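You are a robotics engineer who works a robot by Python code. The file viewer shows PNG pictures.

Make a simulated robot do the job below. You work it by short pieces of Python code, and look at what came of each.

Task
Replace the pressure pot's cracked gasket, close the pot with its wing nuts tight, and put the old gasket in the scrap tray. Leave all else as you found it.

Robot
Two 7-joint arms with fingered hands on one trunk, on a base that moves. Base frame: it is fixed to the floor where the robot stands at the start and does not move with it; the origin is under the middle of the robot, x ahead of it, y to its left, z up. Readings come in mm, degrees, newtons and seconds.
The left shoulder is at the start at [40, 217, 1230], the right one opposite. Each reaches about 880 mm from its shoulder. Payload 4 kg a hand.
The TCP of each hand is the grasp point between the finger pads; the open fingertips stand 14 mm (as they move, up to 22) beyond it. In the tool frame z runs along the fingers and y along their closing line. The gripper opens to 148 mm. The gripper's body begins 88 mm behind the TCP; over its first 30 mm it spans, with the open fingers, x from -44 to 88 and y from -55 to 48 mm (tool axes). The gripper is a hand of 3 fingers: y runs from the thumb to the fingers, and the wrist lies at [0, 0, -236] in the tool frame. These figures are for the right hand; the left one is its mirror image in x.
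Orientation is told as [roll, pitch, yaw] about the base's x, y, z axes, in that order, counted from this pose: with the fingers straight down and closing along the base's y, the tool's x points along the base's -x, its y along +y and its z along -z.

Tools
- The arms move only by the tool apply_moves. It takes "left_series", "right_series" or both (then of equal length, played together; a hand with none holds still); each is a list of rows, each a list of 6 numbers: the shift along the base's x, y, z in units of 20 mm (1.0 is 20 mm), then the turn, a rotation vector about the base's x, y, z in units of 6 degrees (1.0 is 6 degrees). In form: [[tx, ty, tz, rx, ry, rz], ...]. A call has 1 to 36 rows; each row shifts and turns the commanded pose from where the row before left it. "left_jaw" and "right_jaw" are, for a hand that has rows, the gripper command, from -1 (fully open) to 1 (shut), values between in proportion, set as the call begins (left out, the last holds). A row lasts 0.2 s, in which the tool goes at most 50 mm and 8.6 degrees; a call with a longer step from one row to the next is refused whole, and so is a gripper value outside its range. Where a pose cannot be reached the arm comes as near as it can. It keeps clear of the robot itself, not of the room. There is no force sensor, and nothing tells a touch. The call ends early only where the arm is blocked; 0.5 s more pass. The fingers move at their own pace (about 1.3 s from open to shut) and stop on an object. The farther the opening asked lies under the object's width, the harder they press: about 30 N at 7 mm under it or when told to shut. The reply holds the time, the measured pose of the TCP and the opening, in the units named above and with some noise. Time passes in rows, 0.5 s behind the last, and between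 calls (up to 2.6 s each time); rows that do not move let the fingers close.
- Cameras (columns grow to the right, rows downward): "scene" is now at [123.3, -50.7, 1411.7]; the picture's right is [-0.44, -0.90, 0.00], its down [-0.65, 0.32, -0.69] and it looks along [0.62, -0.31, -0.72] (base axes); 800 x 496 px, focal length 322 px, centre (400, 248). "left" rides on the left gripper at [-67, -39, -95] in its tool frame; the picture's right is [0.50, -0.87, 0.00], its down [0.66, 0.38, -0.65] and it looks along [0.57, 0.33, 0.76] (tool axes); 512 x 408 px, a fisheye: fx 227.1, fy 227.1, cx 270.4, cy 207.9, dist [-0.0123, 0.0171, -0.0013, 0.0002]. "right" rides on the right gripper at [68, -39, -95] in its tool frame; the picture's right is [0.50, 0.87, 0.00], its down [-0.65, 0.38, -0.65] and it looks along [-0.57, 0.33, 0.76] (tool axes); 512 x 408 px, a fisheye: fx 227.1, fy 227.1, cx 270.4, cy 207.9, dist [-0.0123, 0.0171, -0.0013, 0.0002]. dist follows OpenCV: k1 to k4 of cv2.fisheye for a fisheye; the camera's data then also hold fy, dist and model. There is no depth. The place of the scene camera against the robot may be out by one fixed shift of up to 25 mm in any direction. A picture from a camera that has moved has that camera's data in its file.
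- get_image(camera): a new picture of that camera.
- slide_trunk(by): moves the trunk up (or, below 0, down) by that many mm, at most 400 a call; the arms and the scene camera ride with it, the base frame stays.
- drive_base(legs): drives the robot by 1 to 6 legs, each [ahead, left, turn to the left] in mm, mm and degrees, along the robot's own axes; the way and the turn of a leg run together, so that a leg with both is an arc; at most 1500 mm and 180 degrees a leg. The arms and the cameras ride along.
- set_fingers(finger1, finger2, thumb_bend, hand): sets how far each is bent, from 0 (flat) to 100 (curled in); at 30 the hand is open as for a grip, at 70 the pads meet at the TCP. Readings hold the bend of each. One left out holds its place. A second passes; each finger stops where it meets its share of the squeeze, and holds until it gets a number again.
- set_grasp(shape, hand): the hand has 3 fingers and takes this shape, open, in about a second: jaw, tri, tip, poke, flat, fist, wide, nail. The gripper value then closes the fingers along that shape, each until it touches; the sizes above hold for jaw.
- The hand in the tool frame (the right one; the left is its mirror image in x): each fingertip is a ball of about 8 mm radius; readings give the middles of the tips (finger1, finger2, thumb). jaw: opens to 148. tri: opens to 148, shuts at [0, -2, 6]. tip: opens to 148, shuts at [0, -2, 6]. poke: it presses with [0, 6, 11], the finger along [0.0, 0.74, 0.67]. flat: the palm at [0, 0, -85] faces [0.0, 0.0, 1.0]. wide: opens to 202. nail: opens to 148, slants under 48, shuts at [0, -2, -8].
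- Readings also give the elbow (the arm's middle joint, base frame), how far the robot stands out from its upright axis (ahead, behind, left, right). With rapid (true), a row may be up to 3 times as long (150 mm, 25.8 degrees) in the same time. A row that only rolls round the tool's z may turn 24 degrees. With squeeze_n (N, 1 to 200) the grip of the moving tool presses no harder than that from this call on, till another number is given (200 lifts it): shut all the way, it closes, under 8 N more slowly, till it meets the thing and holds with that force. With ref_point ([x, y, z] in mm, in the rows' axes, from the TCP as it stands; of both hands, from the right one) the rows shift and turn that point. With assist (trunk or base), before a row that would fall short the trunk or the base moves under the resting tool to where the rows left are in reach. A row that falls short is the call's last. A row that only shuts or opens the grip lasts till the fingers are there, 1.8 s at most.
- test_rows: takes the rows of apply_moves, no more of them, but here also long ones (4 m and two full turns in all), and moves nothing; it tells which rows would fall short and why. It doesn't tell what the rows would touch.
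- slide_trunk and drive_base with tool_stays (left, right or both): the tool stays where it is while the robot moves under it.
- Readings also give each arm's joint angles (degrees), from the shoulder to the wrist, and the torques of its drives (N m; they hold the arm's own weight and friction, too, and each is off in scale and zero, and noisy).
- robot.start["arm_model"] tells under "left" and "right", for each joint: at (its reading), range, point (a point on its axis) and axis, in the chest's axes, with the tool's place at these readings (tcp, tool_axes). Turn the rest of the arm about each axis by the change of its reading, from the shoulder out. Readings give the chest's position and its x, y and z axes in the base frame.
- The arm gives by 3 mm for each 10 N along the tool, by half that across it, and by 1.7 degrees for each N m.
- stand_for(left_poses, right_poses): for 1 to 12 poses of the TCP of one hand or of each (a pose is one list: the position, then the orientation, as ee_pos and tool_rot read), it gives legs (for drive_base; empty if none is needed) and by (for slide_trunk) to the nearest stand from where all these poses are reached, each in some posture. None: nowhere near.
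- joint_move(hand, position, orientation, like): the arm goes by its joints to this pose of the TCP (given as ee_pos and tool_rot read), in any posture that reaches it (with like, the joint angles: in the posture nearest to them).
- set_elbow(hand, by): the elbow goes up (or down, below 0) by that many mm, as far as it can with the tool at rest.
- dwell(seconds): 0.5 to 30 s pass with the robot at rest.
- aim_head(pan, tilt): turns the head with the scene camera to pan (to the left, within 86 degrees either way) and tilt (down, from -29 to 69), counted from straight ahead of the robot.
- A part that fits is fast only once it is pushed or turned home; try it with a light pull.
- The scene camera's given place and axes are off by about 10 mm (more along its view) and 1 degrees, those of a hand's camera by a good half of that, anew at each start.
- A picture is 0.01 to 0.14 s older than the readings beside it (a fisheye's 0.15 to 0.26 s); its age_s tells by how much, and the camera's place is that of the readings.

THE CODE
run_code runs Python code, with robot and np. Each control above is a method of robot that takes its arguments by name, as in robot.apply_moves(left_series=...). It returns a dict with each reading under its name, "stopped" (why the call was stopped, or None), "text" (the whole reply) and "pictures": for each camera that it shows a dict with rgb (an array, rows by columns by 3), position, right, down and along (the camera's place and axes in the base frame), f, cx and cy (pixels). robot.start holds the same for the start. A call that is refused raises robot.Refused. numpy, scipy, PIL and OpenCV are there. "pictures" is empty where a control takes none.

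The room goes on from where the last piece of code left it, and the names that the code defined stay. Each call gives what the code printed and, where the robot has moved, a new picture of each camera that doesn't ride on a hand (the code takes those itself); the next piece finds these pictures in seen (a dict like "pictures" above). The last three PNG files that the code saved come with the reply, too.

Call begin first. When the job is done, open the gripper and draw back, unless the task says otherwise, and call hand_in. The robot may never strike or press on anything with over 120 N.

Request:
begin()

```text
The code runs in /workdir/runs/start0.
t: 0.0
left_ee_pos: [451.9, -27.2, 1151.6]
left_tool_rot: [-0.1, 0.0, 0.0]
left_grip_width: 148.0
left_shape: jaw
left_bend: [30.0, 30.0, 30.0]
left_fingertips: [[-70.5, 41.1, 6.1], [71.2, 41.7, 6.4], [-0.5, -82.3, 6.1]]
left_joint angles: [109.5, 9.0, -87.2, 90.5, -110.2, 117.4, -46.6]
left_joint torques: [17.94, 0.87, 4.83, -1.32, -0.03, -0.22, 0.0]
left_elbow: [385.7, 244.2, 1355.5]
right_ee_pos: [425.5, -361.8, 1095.5]
right_tool_rot: [0.1, 0.1, -0.1]
right_grip_width: 147.9
right_shape: jaw
right_bend: [30.0, 30.0, 30.0]
right_fingertips: [[71.1, 41.2, 6.6], [-71.4, 40.7, 6.5], [0.2, -82.9, 6.6]]
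right_joint angles: [93.6, 64.9, -74.6, 111.2, -132.6, 135.8, 86.9]
right_joint torques: [11.73, -0.83, 5.67, 0.27, 0.09, 0.05, 0.03]
right_elbow: [221.2, -535.3, 1249.0]
trunk travel left (down, up): [-400.0, 106.0]
robot x, y, heading: [-0.4, 0.2, -0.0]
stands out: [547.0, 276.0, 299.0, 610.0]
chest position: [5.5, -2.7, 1227.8]
chest axes: [[1.0, 0.0, -0.0044], [0.0, 1.0, 0.0018], [0.0044, -0.0018, 1.0]]
head pan, tilt: [-26.3, 46.0]
at 0 s; pictures: scene
```

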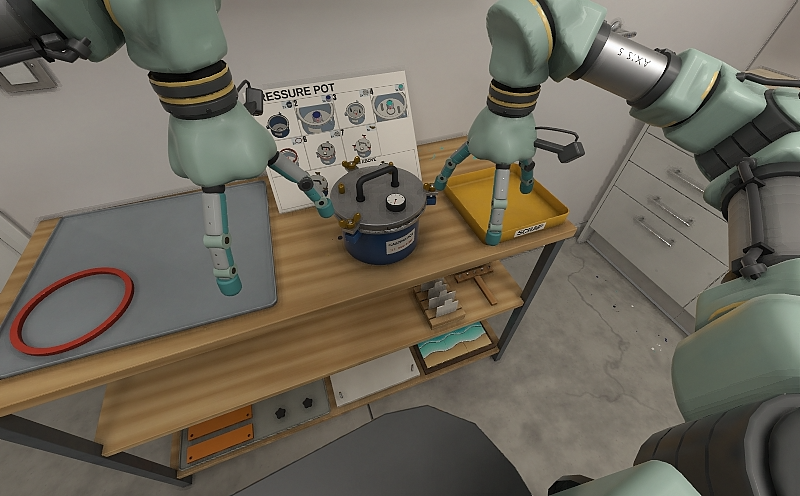

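```python
from PIL import Image
import cv2, json
print(robot.start.keys())
print(robot.start['arm_model'])
def save(pic,name,scale=1,crop=None):
    im=Image.fromarray(pic['rgb'])
    if crop: im=im.crop(crop)
    if scale!=1: im=im.resize((int(im.width*scale),int(im.height*scale)),Image.LANCZOS)
    im.save(name)
r=robot.get_image(camera='left'); L=r['pictures']['left']; print({k:v for k,v in L.items() if k!='rgb'})
r=robot.get_image(camera='right'); R=r['pictures']['right']
save(L,'l.png',2);save(R,'r.png',2)
S=robot.start['pictures']['scene']; print({k:v for k,v in S.items() if k!='rgb'})
save(S,'s.png',4,(240,60,480,280))
```

```text
dict_keys(['stopped', 'text', 't', 'left_ee_pos', 'left_tool_rot', 'left_grip_width', 'left_shape', 'left_bend', 'left_fingertips', 'left_joint angles', 'left_joint torques', 'left_elbow', 'right_ee_pos', 'right_tool_rot', 'right_grip_width', 'right_shape', 'right_bend', 'right_fingertips', 'right_joint angles', 'right_joint torques', 'right_elbow', 'trunk travel left (down, up)', 'robot x, y, heading', 'stands out', 'chest position', 'chest axes', 'head pan, tilt', 'pictures', 'arm_model'])
{'left': {'at': [109.54, 9.04, -87.18, 90.48, -110.19, 117.39, -46.56], 'range': [[-66.0, 170.0], [-23.0, 147.0], [-147.0, 147.0], [2.0, 144.0], [-164.0, 164.0], [-164.0, 164.0], [-172.0, 172.0]], 'point': [[34.7, 148.6, 0.7], [34.7, 218.8, 0.6], [136.5, 236.1, 37.2], [378.0, 246.7, 125.7], [416.9, 163.4, 144.5], [440.2, -23.1, 163.1], [440.6, -23.2, 108.1]], 'axis': [[0.0, -1.0, 0.0018], [-0.3386, 0.0017, 0.9409], [-0.9292, -0.1577, -0.3341], [0.3455, -0.0504, -0.9371], [-0.1232, 0.9875, -0.0985], [0.5912, 0.6304, 0.503], [-0.0077, 0.0028, 1.0]], 'slides': [False, False, False, False, False, False, False], 'tcp': [442.0, -23.7, -72.6], 'tool_axes':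 [[-1.0, -0.0006, -0.0077], [-0.0005, 1.0, -0.0028], [0.0077, -0.0028, -1.0]]}, 'right': {'at': [93.63, 64.89, -74.6, 111.24, -132.58, 135.76, 86.87], 'range': [[-66.0, 170.0], [-23.0, 147.0], [-147.0, 147.0], [2.0, 144.0], [-164.0, 164.0], [-164.0, 164.0], [-172.0, 172.0]], 'point': [[34.7, -144.2, 1.2], [34.7, -214.3, 1.4], [81.0, -313.6, 4.7], [214.9, -532.7, 22.2], [293.1, -490.5, 52.3], [414.3, -356.4, 107.2], [414.7, -356.6, 52.2]], 'axis': [[0.0, -1.0, 0.0018], [0.0677, -0.0018, -0.9977], [0.4234, -0.9054, 0.0304], [-0.3051, -0.111, 0.9458], [0.6417, 0.7099, 0.2903], [0.0511, 0.8635, -0.5017], [0.0076, -0.0022, -1.0]], 'slides': [False, False, False, False, False, False, False], 'tcp': [416.1, -357.0, -128.5], 'tool_axes': [[-1.0, 0.0, -0.0076], [0.0, 1.0, -0.0022], [0.0076, -0.0022, -1.0]]}}
{'position': array([ 520.1,  -67. , 1247.4]), 'right': array([-0.4995, -0.8663, -0.    ]), 'down': array([-0.6551,  0.3777,  0.6544]), 'along': array([-0.5669,  0.3268, -0.7562]), 'f': 227.1, 'cx': 270.4, 'cy': 207.9, 'fy': 227.1, 'dist': array([-0.0123,  0.0171, -0.0013,  0.0002]), 'model': 'fisheye', 'age_s': 0.184}
{'position': array([ 123.3,  -50.7, 1411.7]), 'right': array([-4.437e-01, -8.962e-01,  3.000e-04]), 'down': array([-0.6479,  0.3206, -0.691 ]), 'along': array([ 0.6192, -0.3068, -0.7228]), 'f': 322.0, 'cx': 400.0, 'cy': 248.0, 'age_s': 0.032}
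at 0 s; pictures: l.png, r.png, s.png
```

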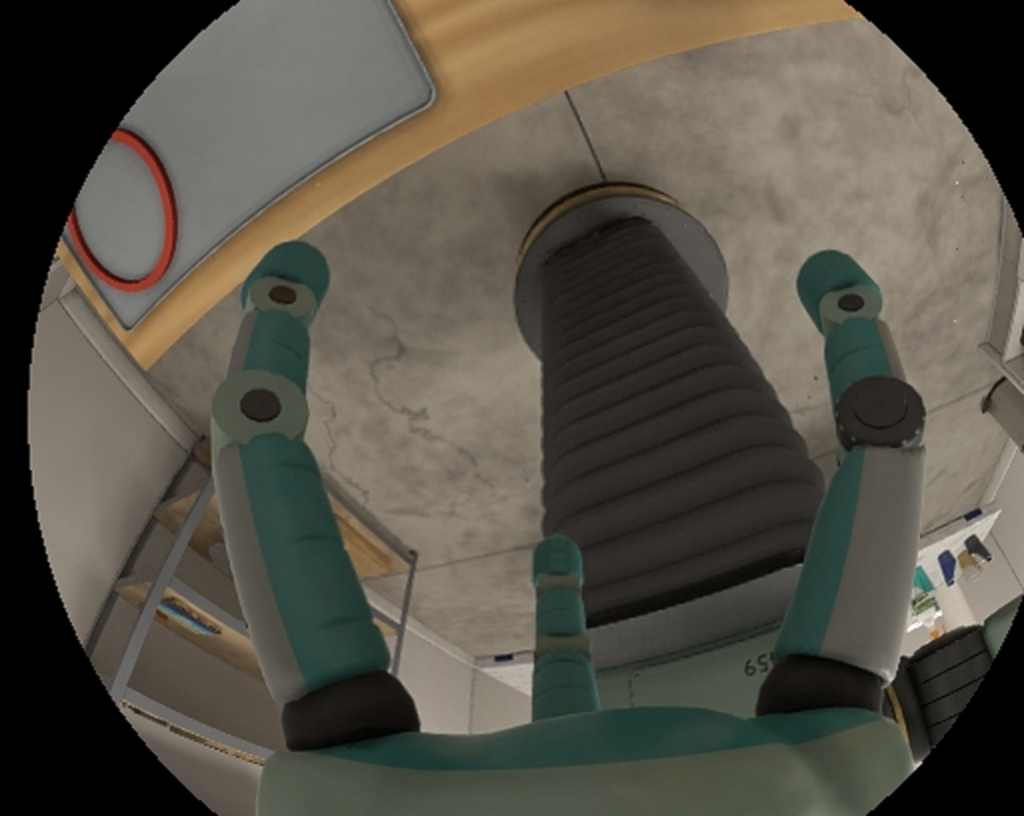

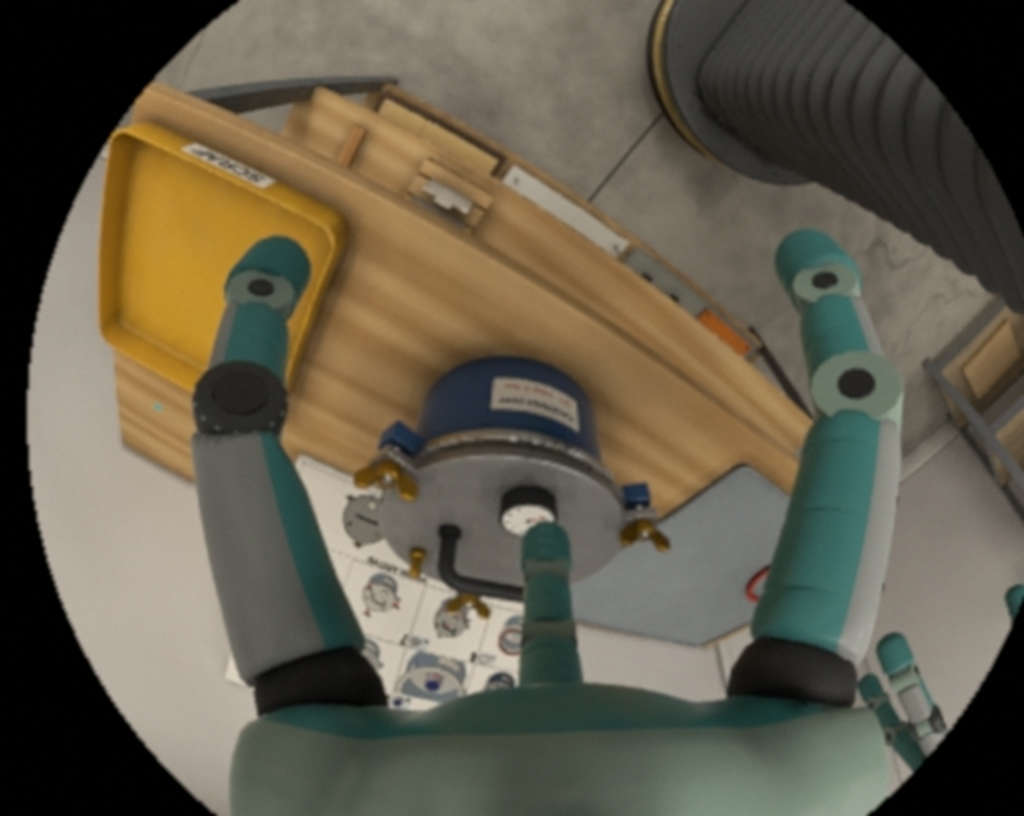

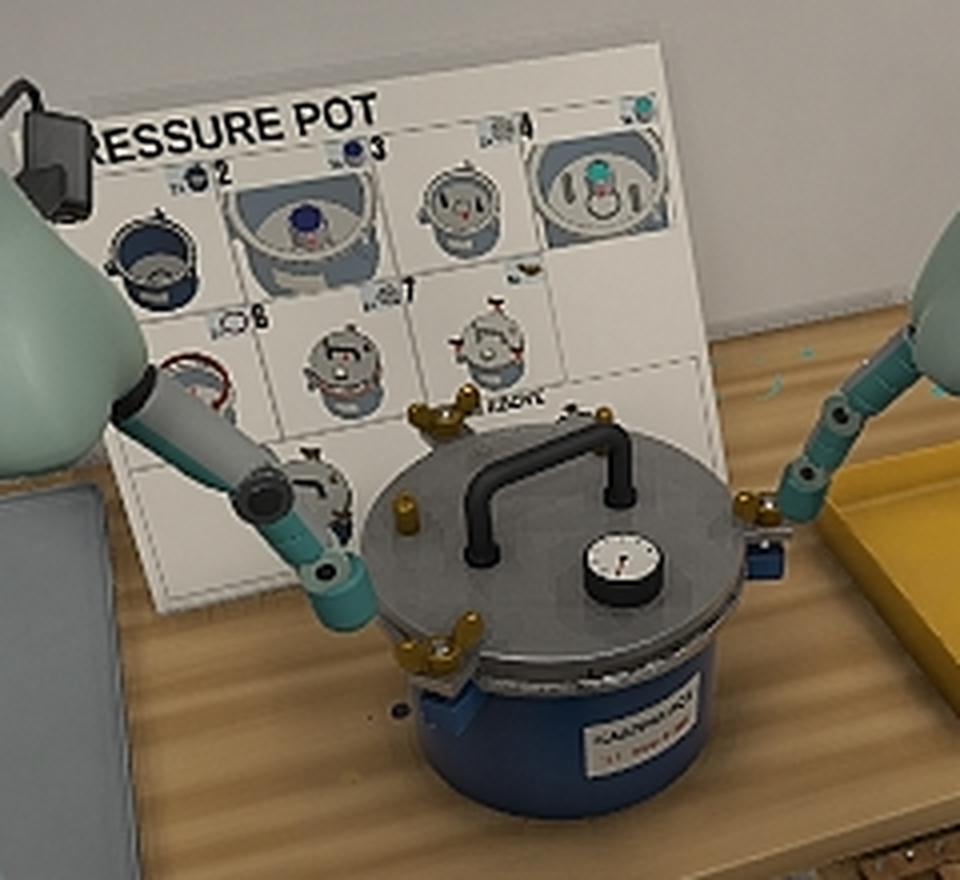

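```python
from scipy.spatial.transform import Rotation as Rot
np.set_printoptions(precision=1,suppress=True,linewidth=160)
R0=np.diag([-1.,1,-1])
def rpy2R(rpy): return Rot.from_euler('xyz',rpy,degrees=True).as_matrix()@R0
def R2rpy(R): return Rot.from_matrix(R@R0.T).as_euler('xyz',degrees=True)
def ray(pic,u,v):
    x=(u-pic['cx'])/pic['f']; y=(v-pic['cy'])/pic.get('fy',pic['f'])
    if pic.get('model')=='fisheye':
        k=pic['dist']; td=np.hypot(x,y); t=td
        for _ in range(20):
            t=t-(t*(1+k[0]*t**2+k[1]*t**4+k[2]*t**6+k[3]*t**8)-td)/(1+3*k[0]*t**2+5*k[1]*t**4+7*k[2]*t**6+9*k[3]*t**8)
        s=np.sin(t)/max(td,1e-9); d=np.array([x*s,y*s,np.cos(t)])
    else: d=np.array([x,y,1.])
    w=d[0]*np.array(pic['right'])+d[1]*np.array(pic['down'])+d[2]*np.array(pic['along'])
    return np.array(pic['position'],float),w/np.linalg.norm(w)
def proj(pic,P):
    P=np.atleast_2d(P)-np.array(pic['position'])
    X=P@np.array(pic['right']);Y=P@np.array(pic['down']);Z=P@np.array(pic['along'])
    if pic.get('model')=='fisheye':
        k=pic['dist'];r=np.hypot(X,Y)+1e-9;t=np.arctan2(r,Z);td=t*(1+k[0]*t**2+k[1]*t**4+k[2]*t**6+k[3]*t**8)
        return np.stack([pic['cx']+pic['f']*td*X/r,pic['cy']+pic['fy']*td*Y/r],-1)
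    return np.stack([pic['cx']+pic['f']*X/Z,pic['cy']+pic['f']*Y/Z],-1)
def onz(pic,u,v,z):
    o,d=ray(pic,u,v); return o+d*(z-o[2])/d[2]
def tri(obs):
    A=np.zeros((3,3));b=np.zeros(3);rs=[]
    for pic,u,v in obs:
        o,d=ray(pic,u,v);M=np.eye(3)-np.outer(d,d);A+=M;b+=M@o;rs.append((o,M))
    p=np.linalg.solve(A,b)
    return p,[round(float(np.linalg.norm(M@(p-o))),1) for o,M in rs]
def s4(u,v): return (240+u/4,60+v/4)
print('gauge',tri([(S,*s4(622,557)),(R,528/2,520/2)]))
print('nutL',tri([(S,*s4(440,652)),(R,645/2,530/2)]))
print('nutR',tri([(S,*s4(765,505)),(R,385/2,475/2)]))
print('nutB',tri([(S,*s4(445,415)),(R,468/2,603/2)]))
print('matcorner',tri([(S,275,304),(R,745/2,465/2),(L,436/2,102/2)]))
print('tablecorner',tri([(S,577,226),(R,152/2,86/2)]))
```

```text
gauge (array([ 593.8, -275.4, 1001.4]), [6.3, 6.3])
nutL (array([ 583.5, -172.2,  984.4]), [7.6, 7.6])
nutR (array([ 624. , -378.3,  982. ]), [5.9, 5.9])
nutB (array([ 781.3, -246.5,  985.8]), [7.9, 7.9])
matcorner (array([564.4,   9.8, 847.6]), [10.8, 7.9, 4.5])
tablecorner (array([ 439.7, -666.4,  903.4]), [2.0, 2.0])
at 0 s; pictures: none, as the robot has not moved
```

```python
ST=dict(robot.start)
def upd(r):
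    global ST
    for k,v in r.items():
        if k not in('pictures',): ST[k]=v
    if r.get('stopped'): print('STOPPED:',r['stopped'])
    return r
def pose(h): return np.array(ST[h+'_ee_pos'],float),rpy2R(ST[h+'_tool_rot'])
def mkrows(p0,Ra,p1,Rb,step=30,astep=7,n=None):
    d=np.array(p1,float)-p0; rv=Rot.from_matrix(Rb@Ra.T).as_rotvec(degrees=True)
    if n is None: n=int(max(1,np.ceil(np.linalg.norm(d)/step),np.ceil(np.linalg.norm(rv)/astep)))
    return [list(d/n/20)+list(rv/n/6)]*n
def play(h,rows,jaw=None,**kw):
    r=None
    for i in range(0,len(rows),36):
        a={h+'_series':[[float(x) for x in row] for row in rows[i:i+36]]}
        if jaw is not None: a[h+'_jaw']=float(jaw)
        r=upd(robot.apply_moves(**a,**kw))
        if r.get('stopped'): break
    return r
def show(h):
    print(h,'pos',np.array(ST[h+'_ee_pos']),'rot',np.array(ST[h+'_tool_rot']),'w',ST[h+'_grip_width'],'q',np.array(ST[h+'_joint angles']),'t',ST['t'])
def move(h,p=None,R=None,jaw=None,step=30,astep=7,quiet=False,**kw):
    p0,Ra=pose(h)
    if p is None:p=p0
    if R is None:R=Ra
    elif np.shape(R)==(3,): R=rpy2R(R)
    r=play(h,mkrows(p0,Ra,p,R,step,astep),jaw,**kw)
    if not quiet: show(h)
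    return r
def test(h,p,R):
    p0,Ra=pose(h)
    if np.shape(R)==(3,): R=rpy2R(R)
    rows=mkrows(p0,Ra,p,R,40,8)
    if len(rows)>36: rows=mkrows(p0,Ra,p,R,n=36)
    r=robot.test_rows(**{h+'_series':[[float(x) for x in row] for row in rows]})
    return r['text']
def pic(c):
    r=robot.get_image(camera=c); return r['pictures'][c]
print(test('left',[420,250,1150],[0,0,0]))
r=move('left',[420,250,1150],[0,0,0])
print(r['text']); print(r['pictures'].keys())
r=move('right',[380,-480,1120],[0,0,0])
r=upd(robot.aim_head(pan=-18,tilt=35))
S=pic('scene'); save(S,'s.png',4,(280,120,520,360))
```

```text
every row is in reach
left fingertips at the last pose, as now bent (base frame): [[489.0, 292.0, 1145.0], [347.0, 292.0, 1145.0], [418.0, 169.0, 1145.0]]
left pos [ 420.8  247.8 1148.3] rot [0. 0. 0.] w 148.0 q [ 116.4   51.1  -95.1  113.8 -109.8  120.4  -67.7] t 2.8
t: 2.8
left_ee_pos: [420.8, 247.8, 1148.3]
left_tool_rot: [0.0, 0.0, 0.0]
left_grip_width: 148.0
left_shape: jaw
left_bend: [30.0, 30.0, 30.0]
left_fingertips: [[-70.5, 41.1, 6.1], [71.2, 41.7, 6.4], [-0.5, -82.3, 6.1]]
left_joint angles: [116.4, 51.1, -95.1, 113.8, -109.8, 120.4, -67.7]
left_joint torques: [14.29, -4.75, 4.53, -1.28, -0.05, -0.11, 0.06]
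left_elbow: [269.6, 479.9, 1340.5]
right_ee_pos: [425.5, -361.7, 1095.5]
right_tool_rot: [0.1, 0.1, -0.1]
right_grip_width: 147.9
right_shape: jaw
right_bend: [30.0, 30.0, 30.0]
right_fingertips: [[71.1, 41.2, 6.6], [-71.4, 40.7, 6.5], [0.2, -82.9, 6.6]]
right_joint angles: [93.6, 65.0, -74.6, 111.0, -132.5, 135.7, 86.6]
right_joint torques: [11.27, -0.78, 5.92, 0.55, 0.13, 0.05, 0.07]
right_elbow: [221.2, -535.3, 1249.0]
left joints allow a turn about the tool's z of: [100.0, -260.0]
trunk travel left (down, up): [-400.0, 106.0]
robot x, y, heading: [-0.4, 0.2, -0.0]
stands out: [515.0, 276.0, 548.0, 609.0]
chest position: [5.8, -1.1, 1229.7]
chest axes: [[1.0, 0.0, -0.0041], [0.0, 1.0, 0.0008], [0.0041, -0.0008, 1.0]]
head pan, tilt: [-26.3, 46.0]
dict_keys([])
right pos [ 379.3 -480.8 1119.7] rot [ 0.2  0.1 -0.1] w 147.9 q [ 103.4   79.7  -81.2  104.8 -137.7  143.    60.7] t 4.5
at 6 s; pictures: scene, s.png
```

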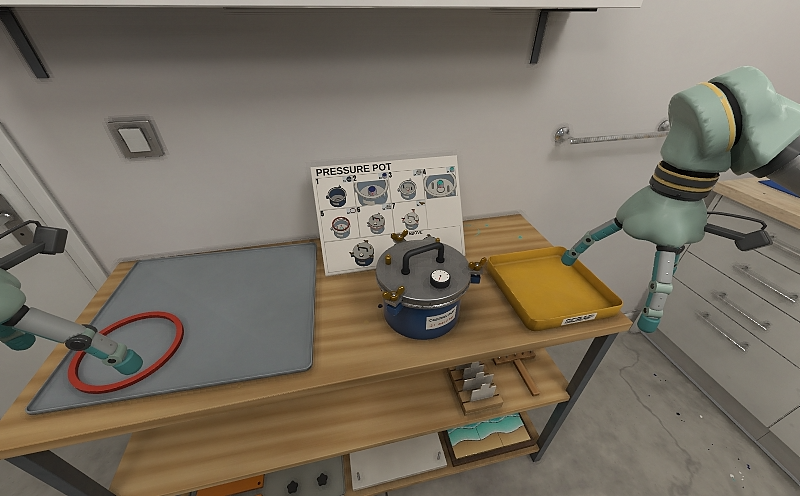

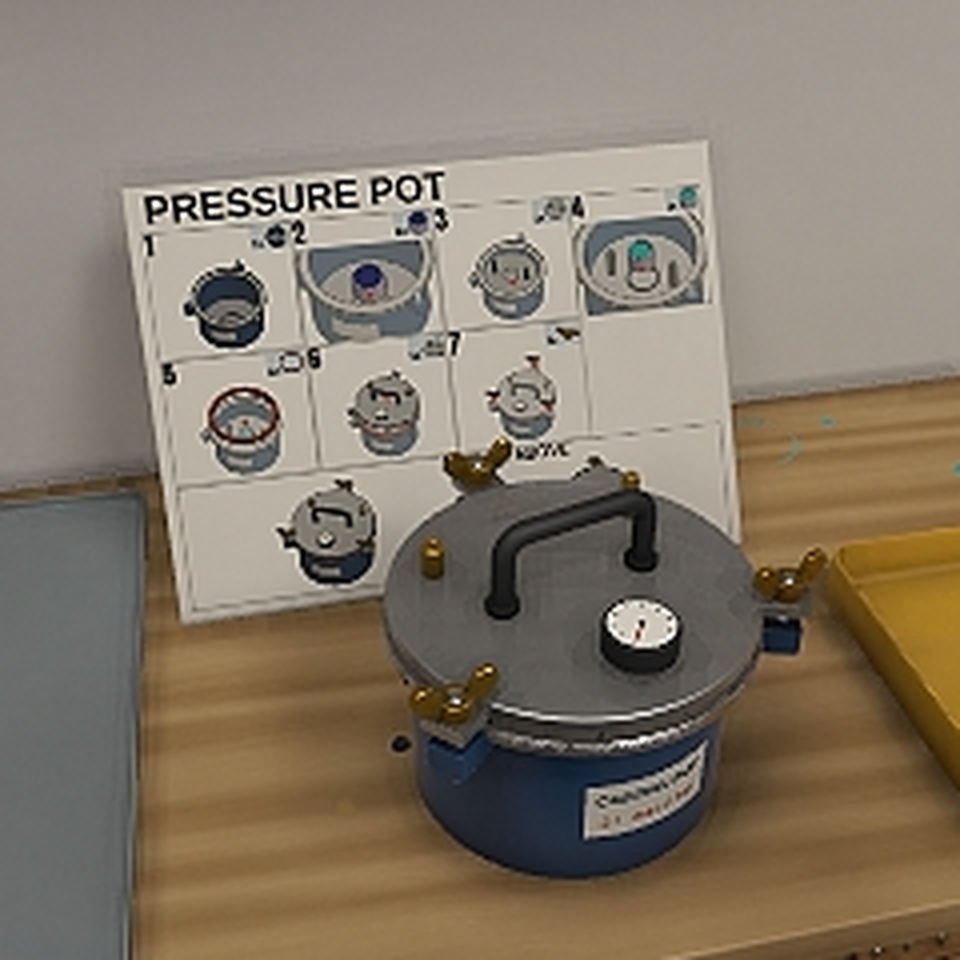

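```python
S1=S
print(test('right',[600,-260,1150],[0,0,-30]))
move('right',[450,-380,1160],[0,0,-15])
move('right',[620,-260,1150],[0,0,-30])
A1=pic('right')
def saveup(pic,name,scale=2,crop=None):
    im=Image.fromarray(pic['rgb'])
    if crop: im=im.crop(crop)
    im=im.resize((int(im.width*scale),int(im.height*scale)),Image.LANCZOS).rotate(180); im.save(name)
saveup(A1,'a.png',2.5)
```

```text
every row is in reach
right fingertips at the last pose, as now bent (base frame): [[558.0, -188.0, 1145.0], [682.0, -259.0, 1145.0], [559.0, -330.0, 1145.0]]
right pos [ 449.6 -379.8 1160.2] rot [ -0.1  -0.1 -14.8] w 147.9 q [ 108.    61.5  -83.1   99.3 -134.4  143.8   88.5] t 7.7
right pos [ 618.5 -257.8 1150.1] rot [ -0.3   0.2 -30. ] w 147.9 q [ 103.8   28.1  -85.4   56.4 -136.1  134.6   99.2] t 9.7
at 10 s; pictures: scene, a.png
```

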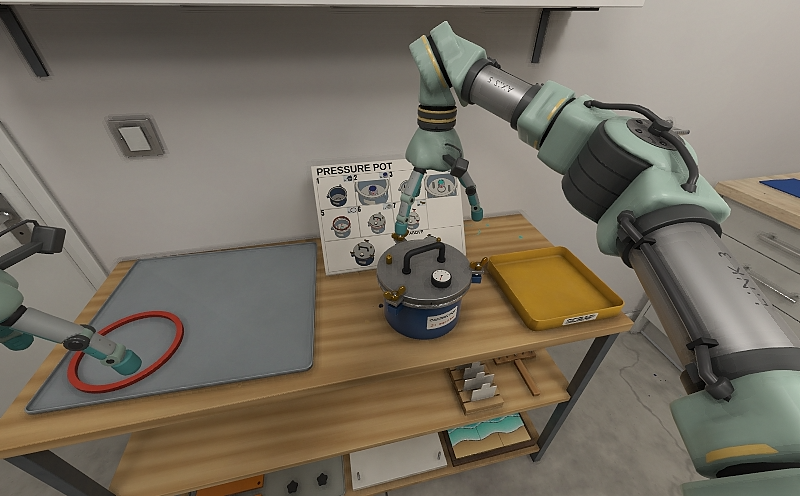

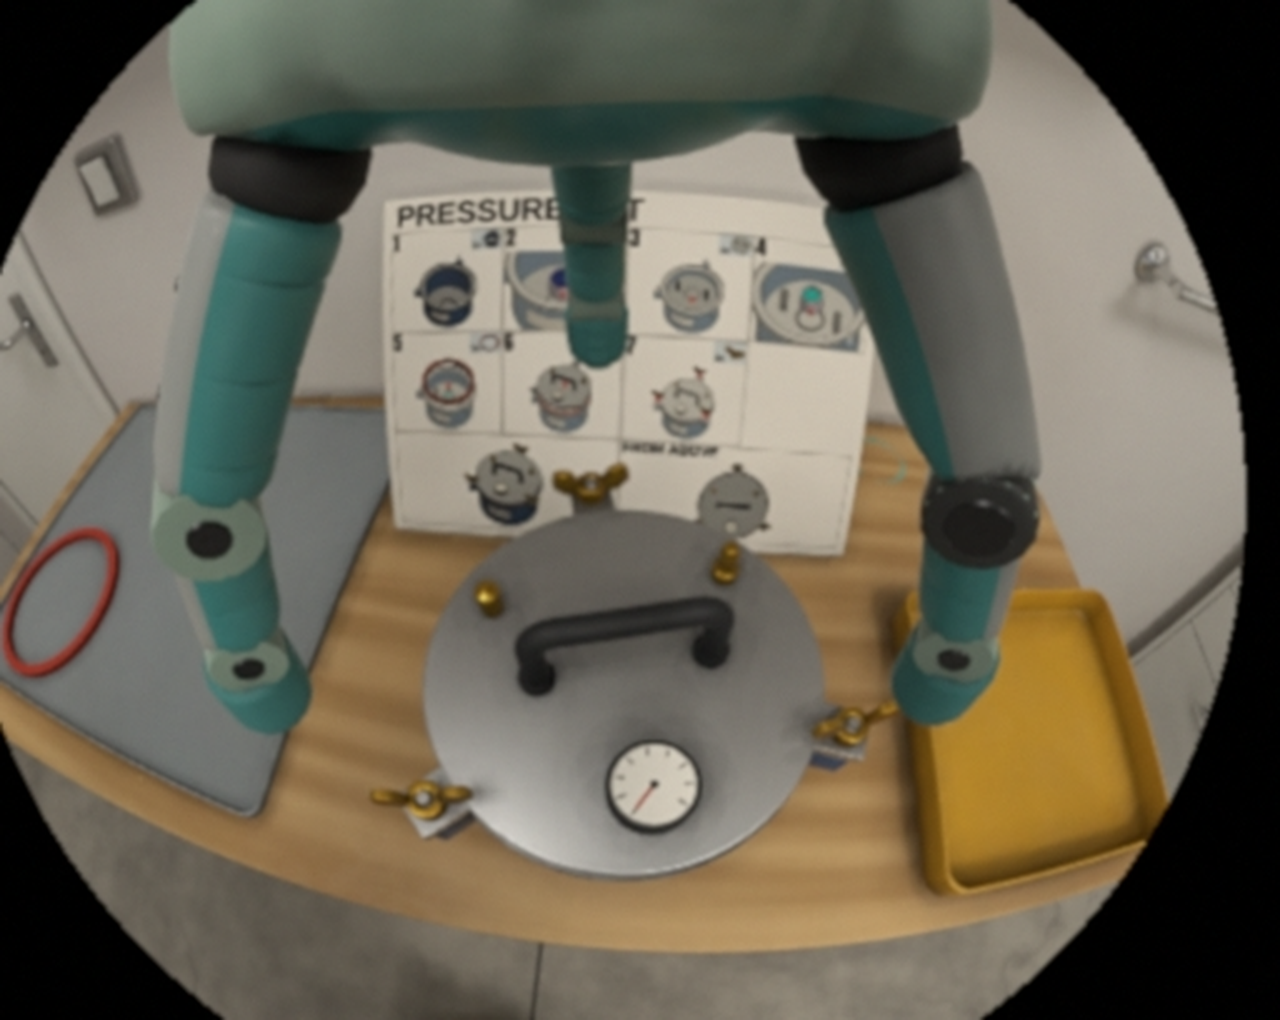

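```python
V={}
def view(name,c='right'):
    r=upd(robot.get_image(camera=c)); p=dict(r['pictures'][c])
    if c!='scene':
        p['tp'],p['tR']=pose(c)
    p['cam']=c
    V[name]=p; return p
r=robot.get_image(camera='right'); print(r.keys())
view('a1')
move('right',[590,-175,1085],[0,0,-30]); robot.dwell(seconds=0.5); view('a2')
move('right',[630,-375,1085],[0,0,-30]); robot.dwell(seconds=0.5); view('a3')
move('right',[630,-375,1085],[0,0,50]); robot.dwell(seconds=0.5); view('a4')
for i,n in enumerate(['a2','a3','a4']): save(V[n],f'{n}.png',2)
```

```text
dict_keys(['stopped', 'text', 'taken', 'pictures'])
right pos [ 593.1 -174.6 1086.4] rot [  0.2  -0.3 -30. ] w 147.9 q [  93.9   26.3  -78.2   73.  -138.1  130.2  119.8] t 11.7
right pos [ 628.5 -378.3 1083.7] rot [  0.    0.1 -30. ] w 147.9 q [  98.    35.9  -86.5   47.9 -134.3  124.7   88.4] t 14.3
right pos [ 630.1 -373.3 1085. ] rot [ 0.2  0.1 50.1] w 147.9 q [ 101.9   35.4  -96.9   48.  -123.1  119.    12.1] t 18.5
at 19 s; pictures: scene, a2.png, a3.png, a4.png
```

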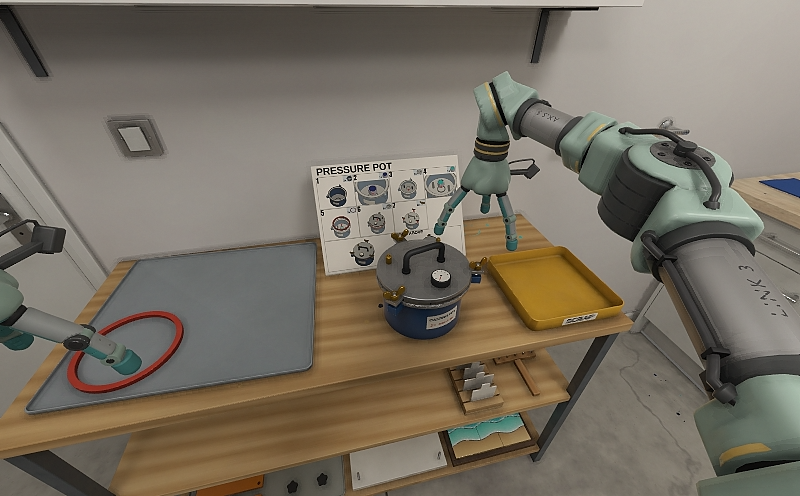

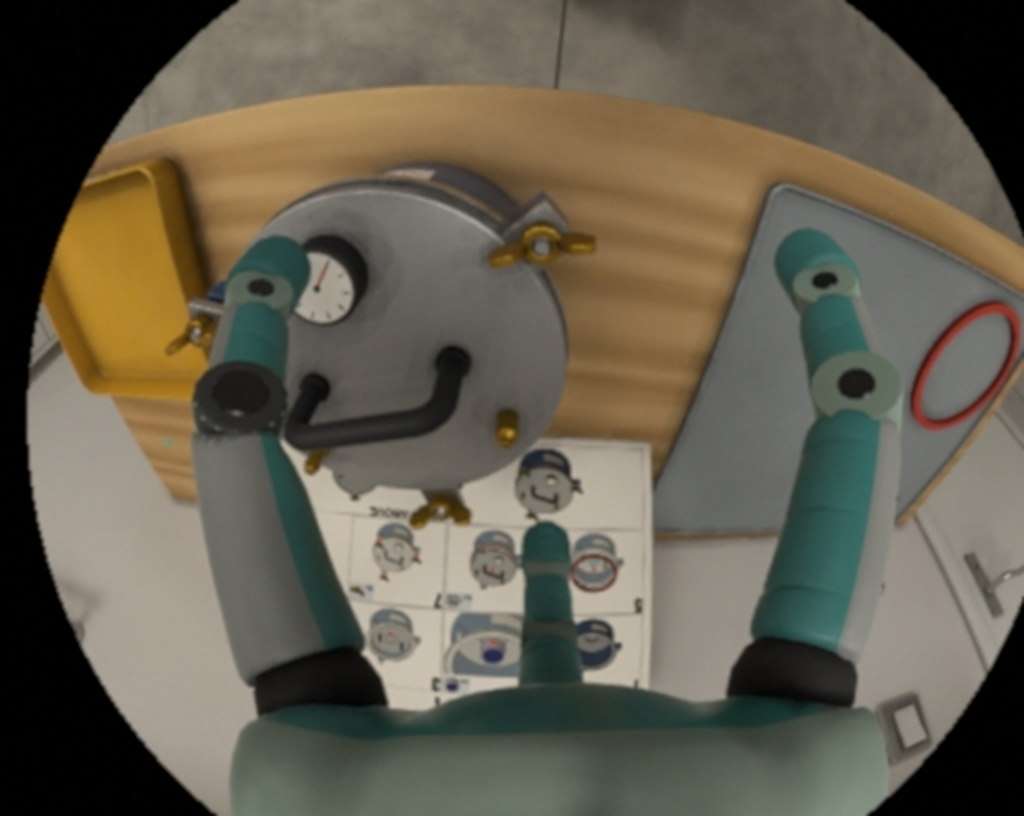

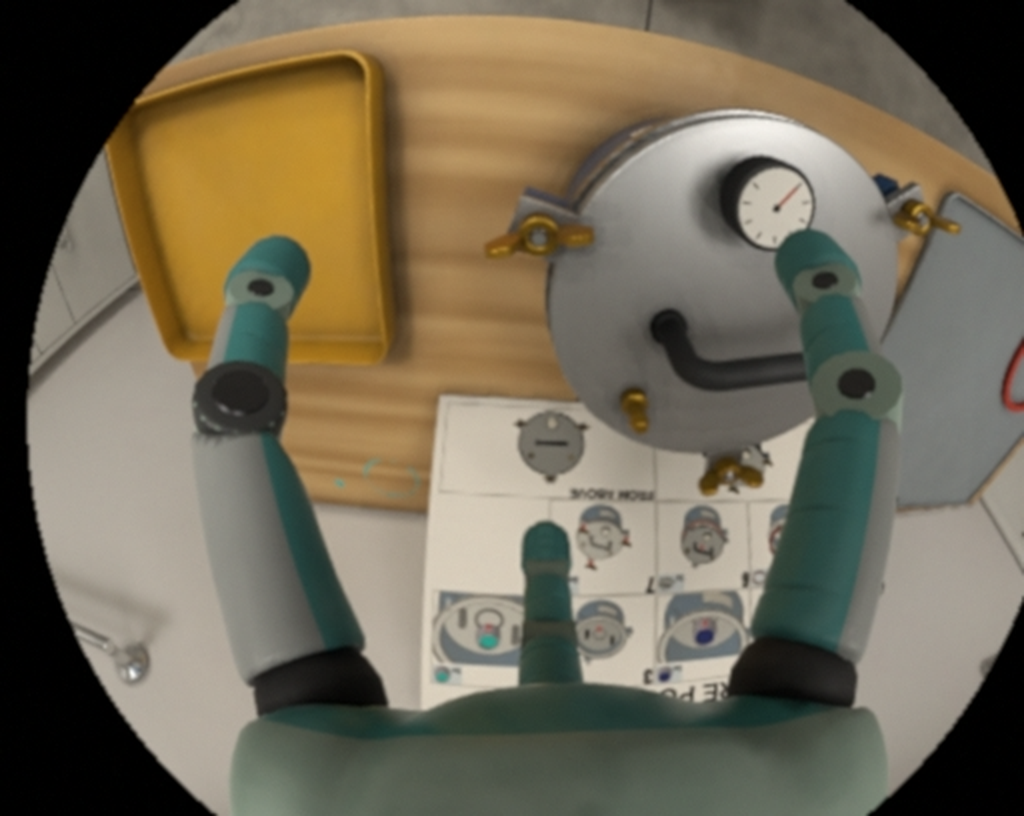

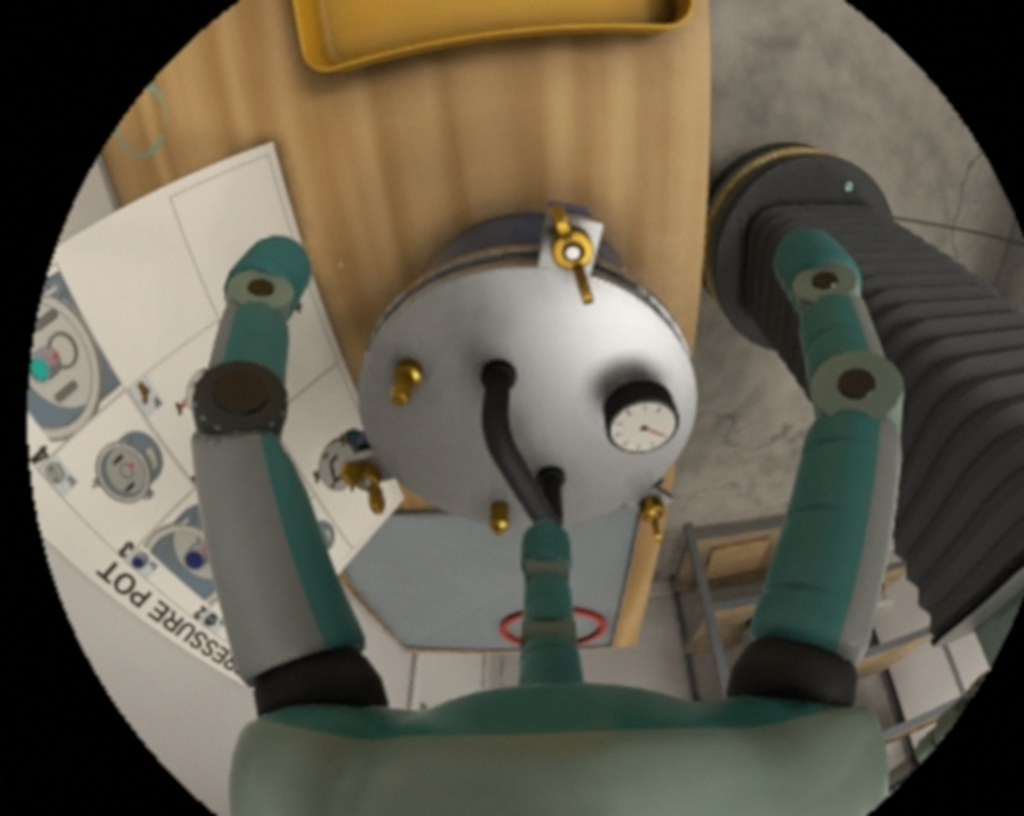

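```python
def settle(s=0.5): return upd(robot.dwell(seconds=s))
settle(); show('right')
move('right',[730,-270,1100],[0,0,40]); settle(); show('right'); view('a5')
move('right',[730,-260,1100],[0,0,-40]); settle(); view('a6')
move('right',[620,-200,1100],[0,0,-90]); settle(); view('a7')
for i,n in enumerate(['a5','a6','a7']): save(V[n],f'{n}.png',2)
```

```text
right pos [ 630.  -373.4 1084.8] rot [ 0.2  0.1 49.9] w 147.9 q [ 101.9   35.4  -96.9   48.  -123.1  119.    12.1] t 19.5
right pos [ 673.8 -329.1 1092.1] rot [ 0.   0.1 46.2] w 147.9 q [ 100.3   15.3  -99.9   11.9 -122.5  121.2   -1.3] t 20.8
right pos [ 674.  -328.8 1092.1] rot [ 0.   0.1 46.2] w 147.9 q [ 100.3   15.3  -99.9   12.  -122.5  121.2   -1.3] t 21.3
right pos [ 676.4 -324.9 1092. ] rot [ 0.  -0.3 39.6] w 147.9 q [ 100.3   15.4  -99.4   13.3 -122.3  120.7    6.9] t 22.4
right pos [ 616.6 -199.7 1098.3] rot [  0.   -0.3 -90.2] w 147.9 q [  94.6   24.6  -75.9   63.  -144.1  134.7  168.3] t 27.7
at 28 s; pictures: scene, a5.png, a6.png, a7.png
```

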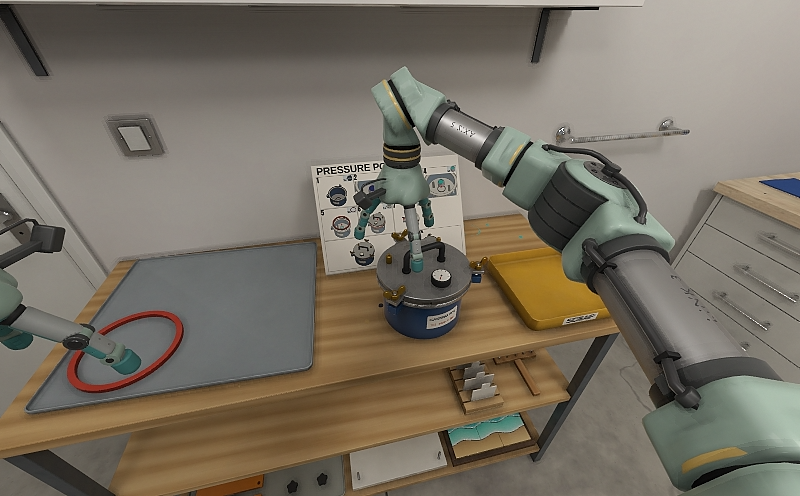

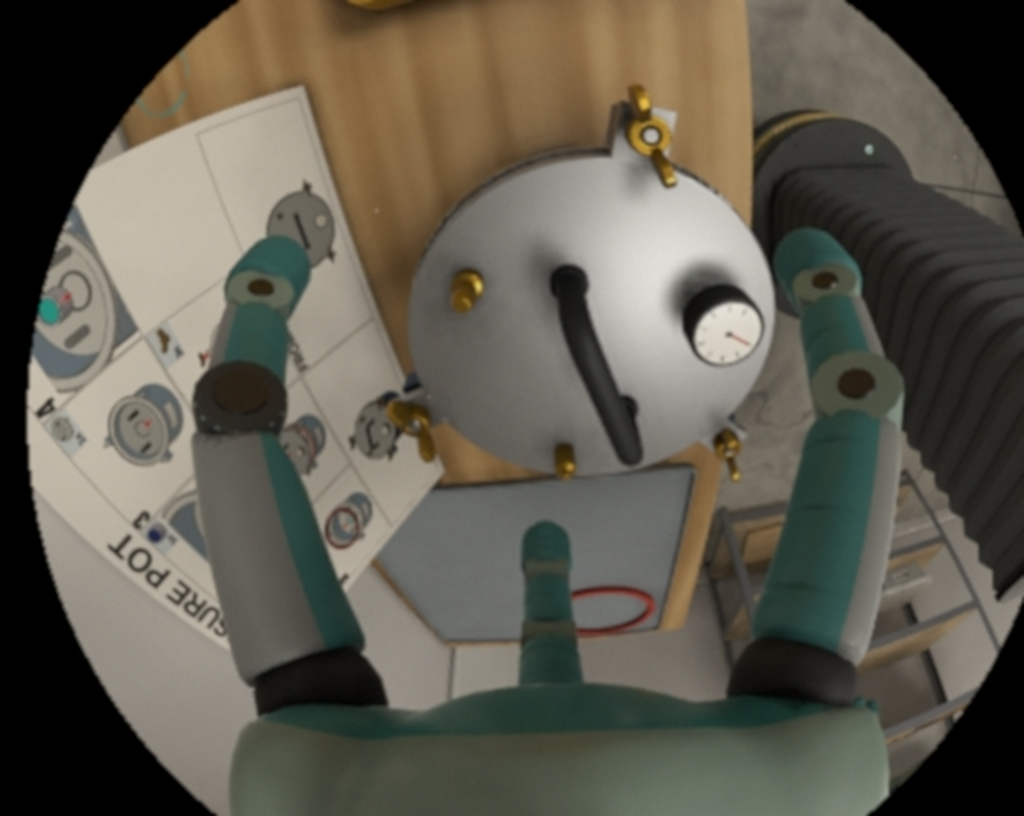

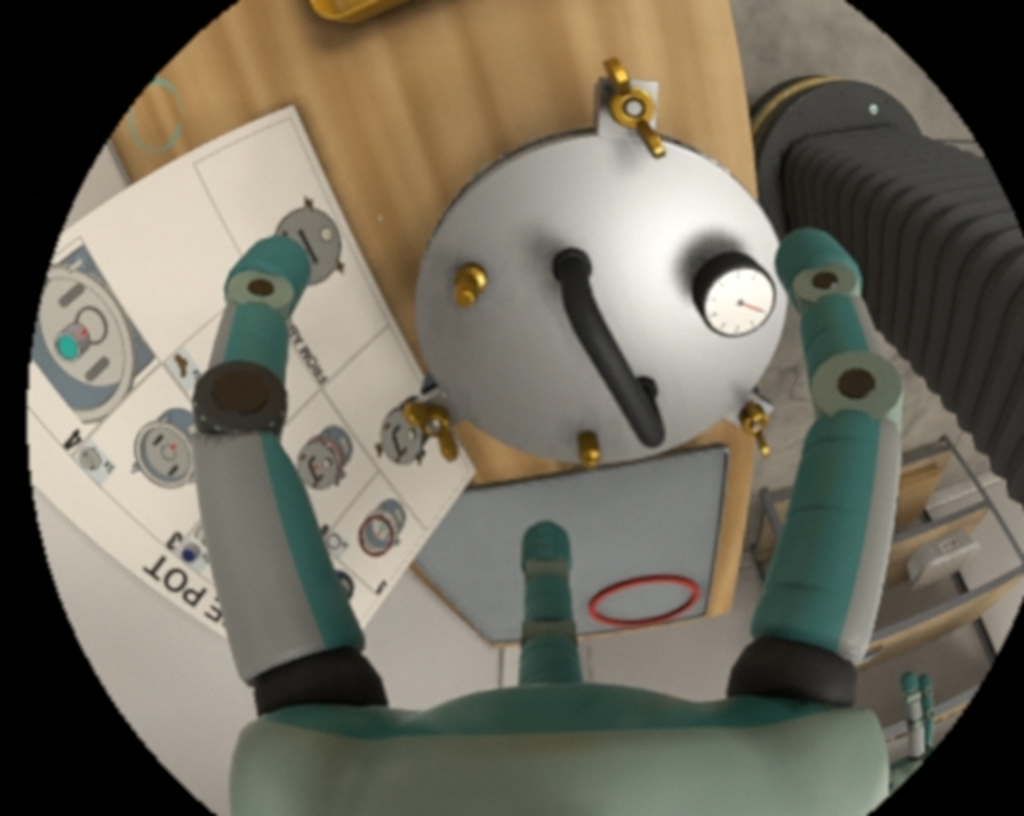

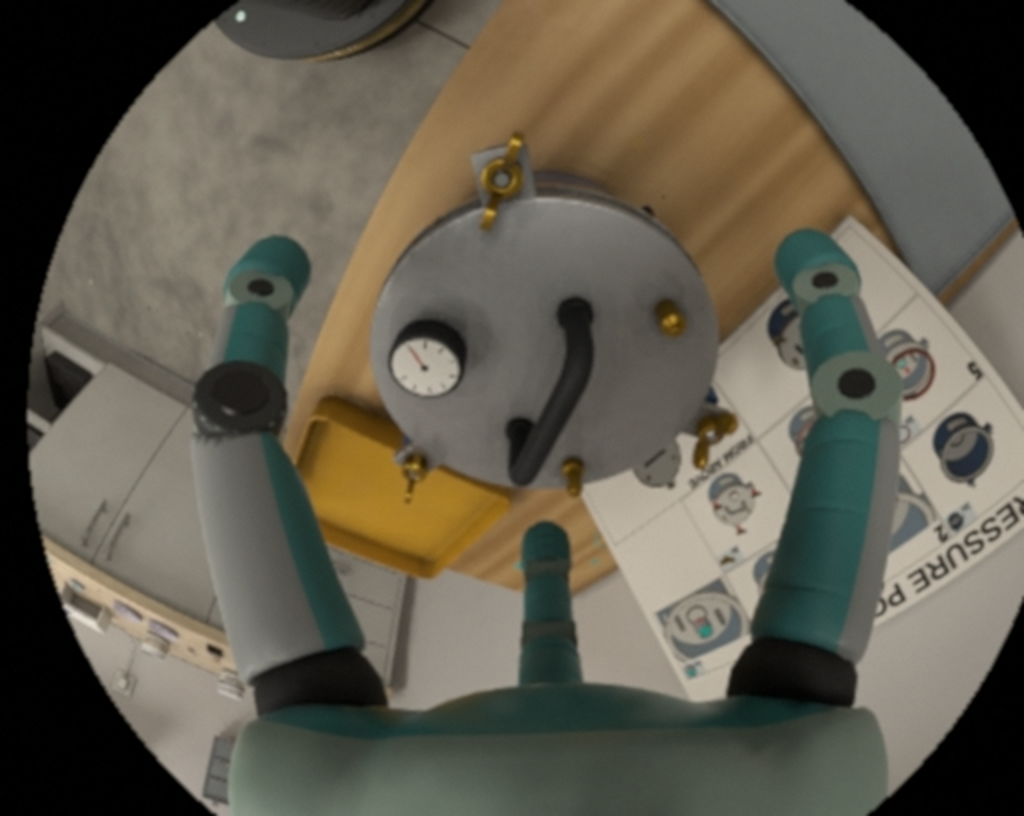

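```python
from scipy.optimize import least_squares
def corr(p,d):
    Rc=np.array([p['right'],p['down'],p['along']]).T
    q=dict(p); Rn=Rc@Rot.from_rotvec(d[3:6],degrees=True).as_matrix()
    q['position']=np.array(p['position'])+Rc@d[:3]; q['right'],q['down'],q['along']=Rn.T
    return q
OBS=[]
def add(v,scale=2,**pts):
    for k,(x,y) in pts.items(): OBS.append((v,k,x/scale,y/scale))
add('a1',1,**{k:(512-x/2.5,408-y/2.5) for k,(x,y) in dict(L=(423,799),R=(852,724),B=(591,483),G=(654,785)).items()})
add('a2',L=(542,245),R=(197,333),B=(440,511),G=(317,288))
add('a3',R=(539,237),L=(918,217),B=(731,481),G=(777,208))
add('a4',R=(573,252),G=(643,428))
add('a5',R=(651,135),G=(730,335),B=(413,426),L=(728,446))
add('a6',R=(634,107),G=(740,302),B=(436,425),L=(756,419))
add('a7',L=(502,179),G=(424,367),R=(414,471),B=(714,434))
def bundle(OBS,fixed=None,verbose=True):
    names=sorted({o[1] for o in OBS}); cams=sorted({V[o[0]]['cam'] for o in OBS})
    P0=[tri([(V[v],x,y) for v,k,x,y in OBS if k==n])[0] for n in names]
    x0=np.r_[np.zeros(6*len(cams)),np.ravel(P0)]
    def res(x):
        D={c:x[6*i:6*i+6] for i,c in enumerate(cams)}; P=dict(zip(names,x[6*len(cams):].reshape(-1,3)))
        r=[proj(corr(V[v],D[V[v]['cam']]),P[k])[0]-[a,b] for v,k,a,b in OBS]
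        pri=[D[c]/(np.array([12,12,15,1,1,1]) if c=='scene' else np.array([6,6,8,.7,.7,.7]))*0.5 for c in cams]
        return np.r_[np.ravel(r),np.ravel(pri)]
    s=least_squares(res,x0,loss='soft_l1')
    x=s.x;D={c:x[6*i:6*i+6] for i,c in enumerate(cams)}; P=dict(zip(names,x[6*len(cams):].reshape(-1,3)))
    r=res(x)[:2*len(OBS)].reshape(-1,2)
    if verbose:
        print('rms',np.sqrt((r**2).mean()))
        for o,e in zip(OBS,r):
            if np.abs(e).max()>1: print(o[:2],e)
        for c in D: print(c,np.round(D[c],2).tolist())
        for k in P: print(k,P[k])
    return D,P
D,P=bundle(OBS)
for a,b in('LR','RB','BL'): print(a,b,np.linalg.norm(P[a]-P[b]))
print((P['L']+P['R']+P['B'])/3)
```

```text
rms 0.6800862824405707
('a1', 'L') [-1.4 -1.6]
('a3', 'B') [-0.7 -1.8]
('a5', 'G') [-1.1 -0.3]
('a7', 'B') [-0.2  1.4]
right [-0.42, -3.17, -0.62, -0.43, -0.21, 0.74]
B [ 775.8 -249.   984.8]
G [ 589.9 -277.6  998.7]
L [ 582.6 -174.4  981.5]
R [ 613.8 -378.5  985. ]
L R 206.43349499123983
R B 207.36106653842086
B L 207.08573834761629
[ 657.4 -267.3  983.7]
at 28 s; pictures: none, as the robot has not moved
```

```python
V['S1']=dict(S1); V['S1']['cam']='scene'
add('S1',1,**{k:(280+x/4,120+y/4) for k,(x,y) in dict(G=(641,622),L=(455,702),R=(789,581),B=(478,467),c1=(183,622),c3=(123,188),c4=(708,141)).items()})
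add('a2',c1=(651,444)); add('a7',c1=(851,216)); add('a5',c1=(443,472),c2=(303,86)); add('a6',c1=(474,468),c2=(294,105)); add('a3',c2=(440,396)); add('a4',c2=(273,143))
add('a1',1,**{k:(512-x/2.5,408-y/2.5) for k,(x,y) in dict(c1=(394,528),c2=(843,553),c3=(384,201)).items()})
OBS=[o for o in OBS if o[1]!='c4']
D,P=bundle(OBS)
def C(n):
    p=V[n] if isinstance(n,str) else n
    return corr(p,D.get(p['cam'],np.zeros(6)))
zt=(P['c1'][2]+P['c2'][2])/2
s=C('S1')
for n,(u,v) in dict(tFR=(632,322),tBR=(523,213),tFL=(0,448),matFR=(313,370),matBR=(317,244),matFL=(27,412),matBL=(136,261),trFL=(531,329),trBL=(487,262),trBR=(563,251),trFR=(622,309),gl=(69,375),gr=(184,328),gt=(152,312),gb=(100,392),potb=(425,338)).items(): print(n,onz(s,u,v,zt))
```

```text
rms 0.594588657758545
('a1', 'L') [-1.5 -1.6]
('a3', 'B') [-0.9 -2.3]
('a5', 'R') [-1.1  0.3]
('a5', 'G') [-1.1 -0.3]
('a5', 'c1') [-0.1 -1.1]
('a6', 'c1') [0.4 1.2]
right [-1.36, -3.92, 0.56, -0.34, -0.01, 0.88]
scene [5.32, -0.57, -5.13, -0.86, -0.12, -0.21]
B [ 776.  -248.8  982.5]
G [ 589.9 -277.5  997.2]
L [ 582.5 -174.3  980.2]
R [ 613.8 -378.4  982.8]
c1 [863.6 -54.5 829.8]
c2 [ 816.4 -475.2  840.4]
c3 [1016.4  -68.6 1095.1]
tFR [ 461.6 -738.3  835.1]
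tBR [ 993.2 -802.6  835.1]
tFL [575.6 533.3 835.1]
matFR [564.4   9.  835.1]
matBR [1023.2  -47.8  835.1]
matFL [637.6 525.3 835.1]
matBL [1098.3  478.8  835.1]
trFL [ 517.8 -492.   835.1]
trBL [ 774.1 -523.3  835.1]
trBR [ 750.6 -779.4  835.1]
trFR [ 502.1 -750.7  835.1]
gl [705.4 487.6 835.1]
gr [770.2 288.4 835.1]
gt [850.8 374.8 835.1]
gb [642.6 412.  835.1]
potb [ 569.7 -243.8  835.1]
at 28 s; pictures: none, as the robot has not moved
```

```python
move('right',[450,-420,1100],[0,0,-10])
upd(robot.aim_head(pan=-10,tilt=5)); view('S2','scene'); save(V['S2'],'s2.png',1.5)
upd(robot.aim_head(pan=0,tilt=65)); view('S3','scene'); save(V['S3'],'s3.png',1.5)
upd(robot.aim_head(pan=-18,tilt=35))
```

```text
right pos [ 449.1 -419.1 1100.8] rot [-0.1  0.1 -9.8] w 147.9 q [ 105.1   67.3  -89.5   99.6 -128.5  129.7   86.5] t 31.9
at 36 s; pictures: scene, s2.png, s3.png
```

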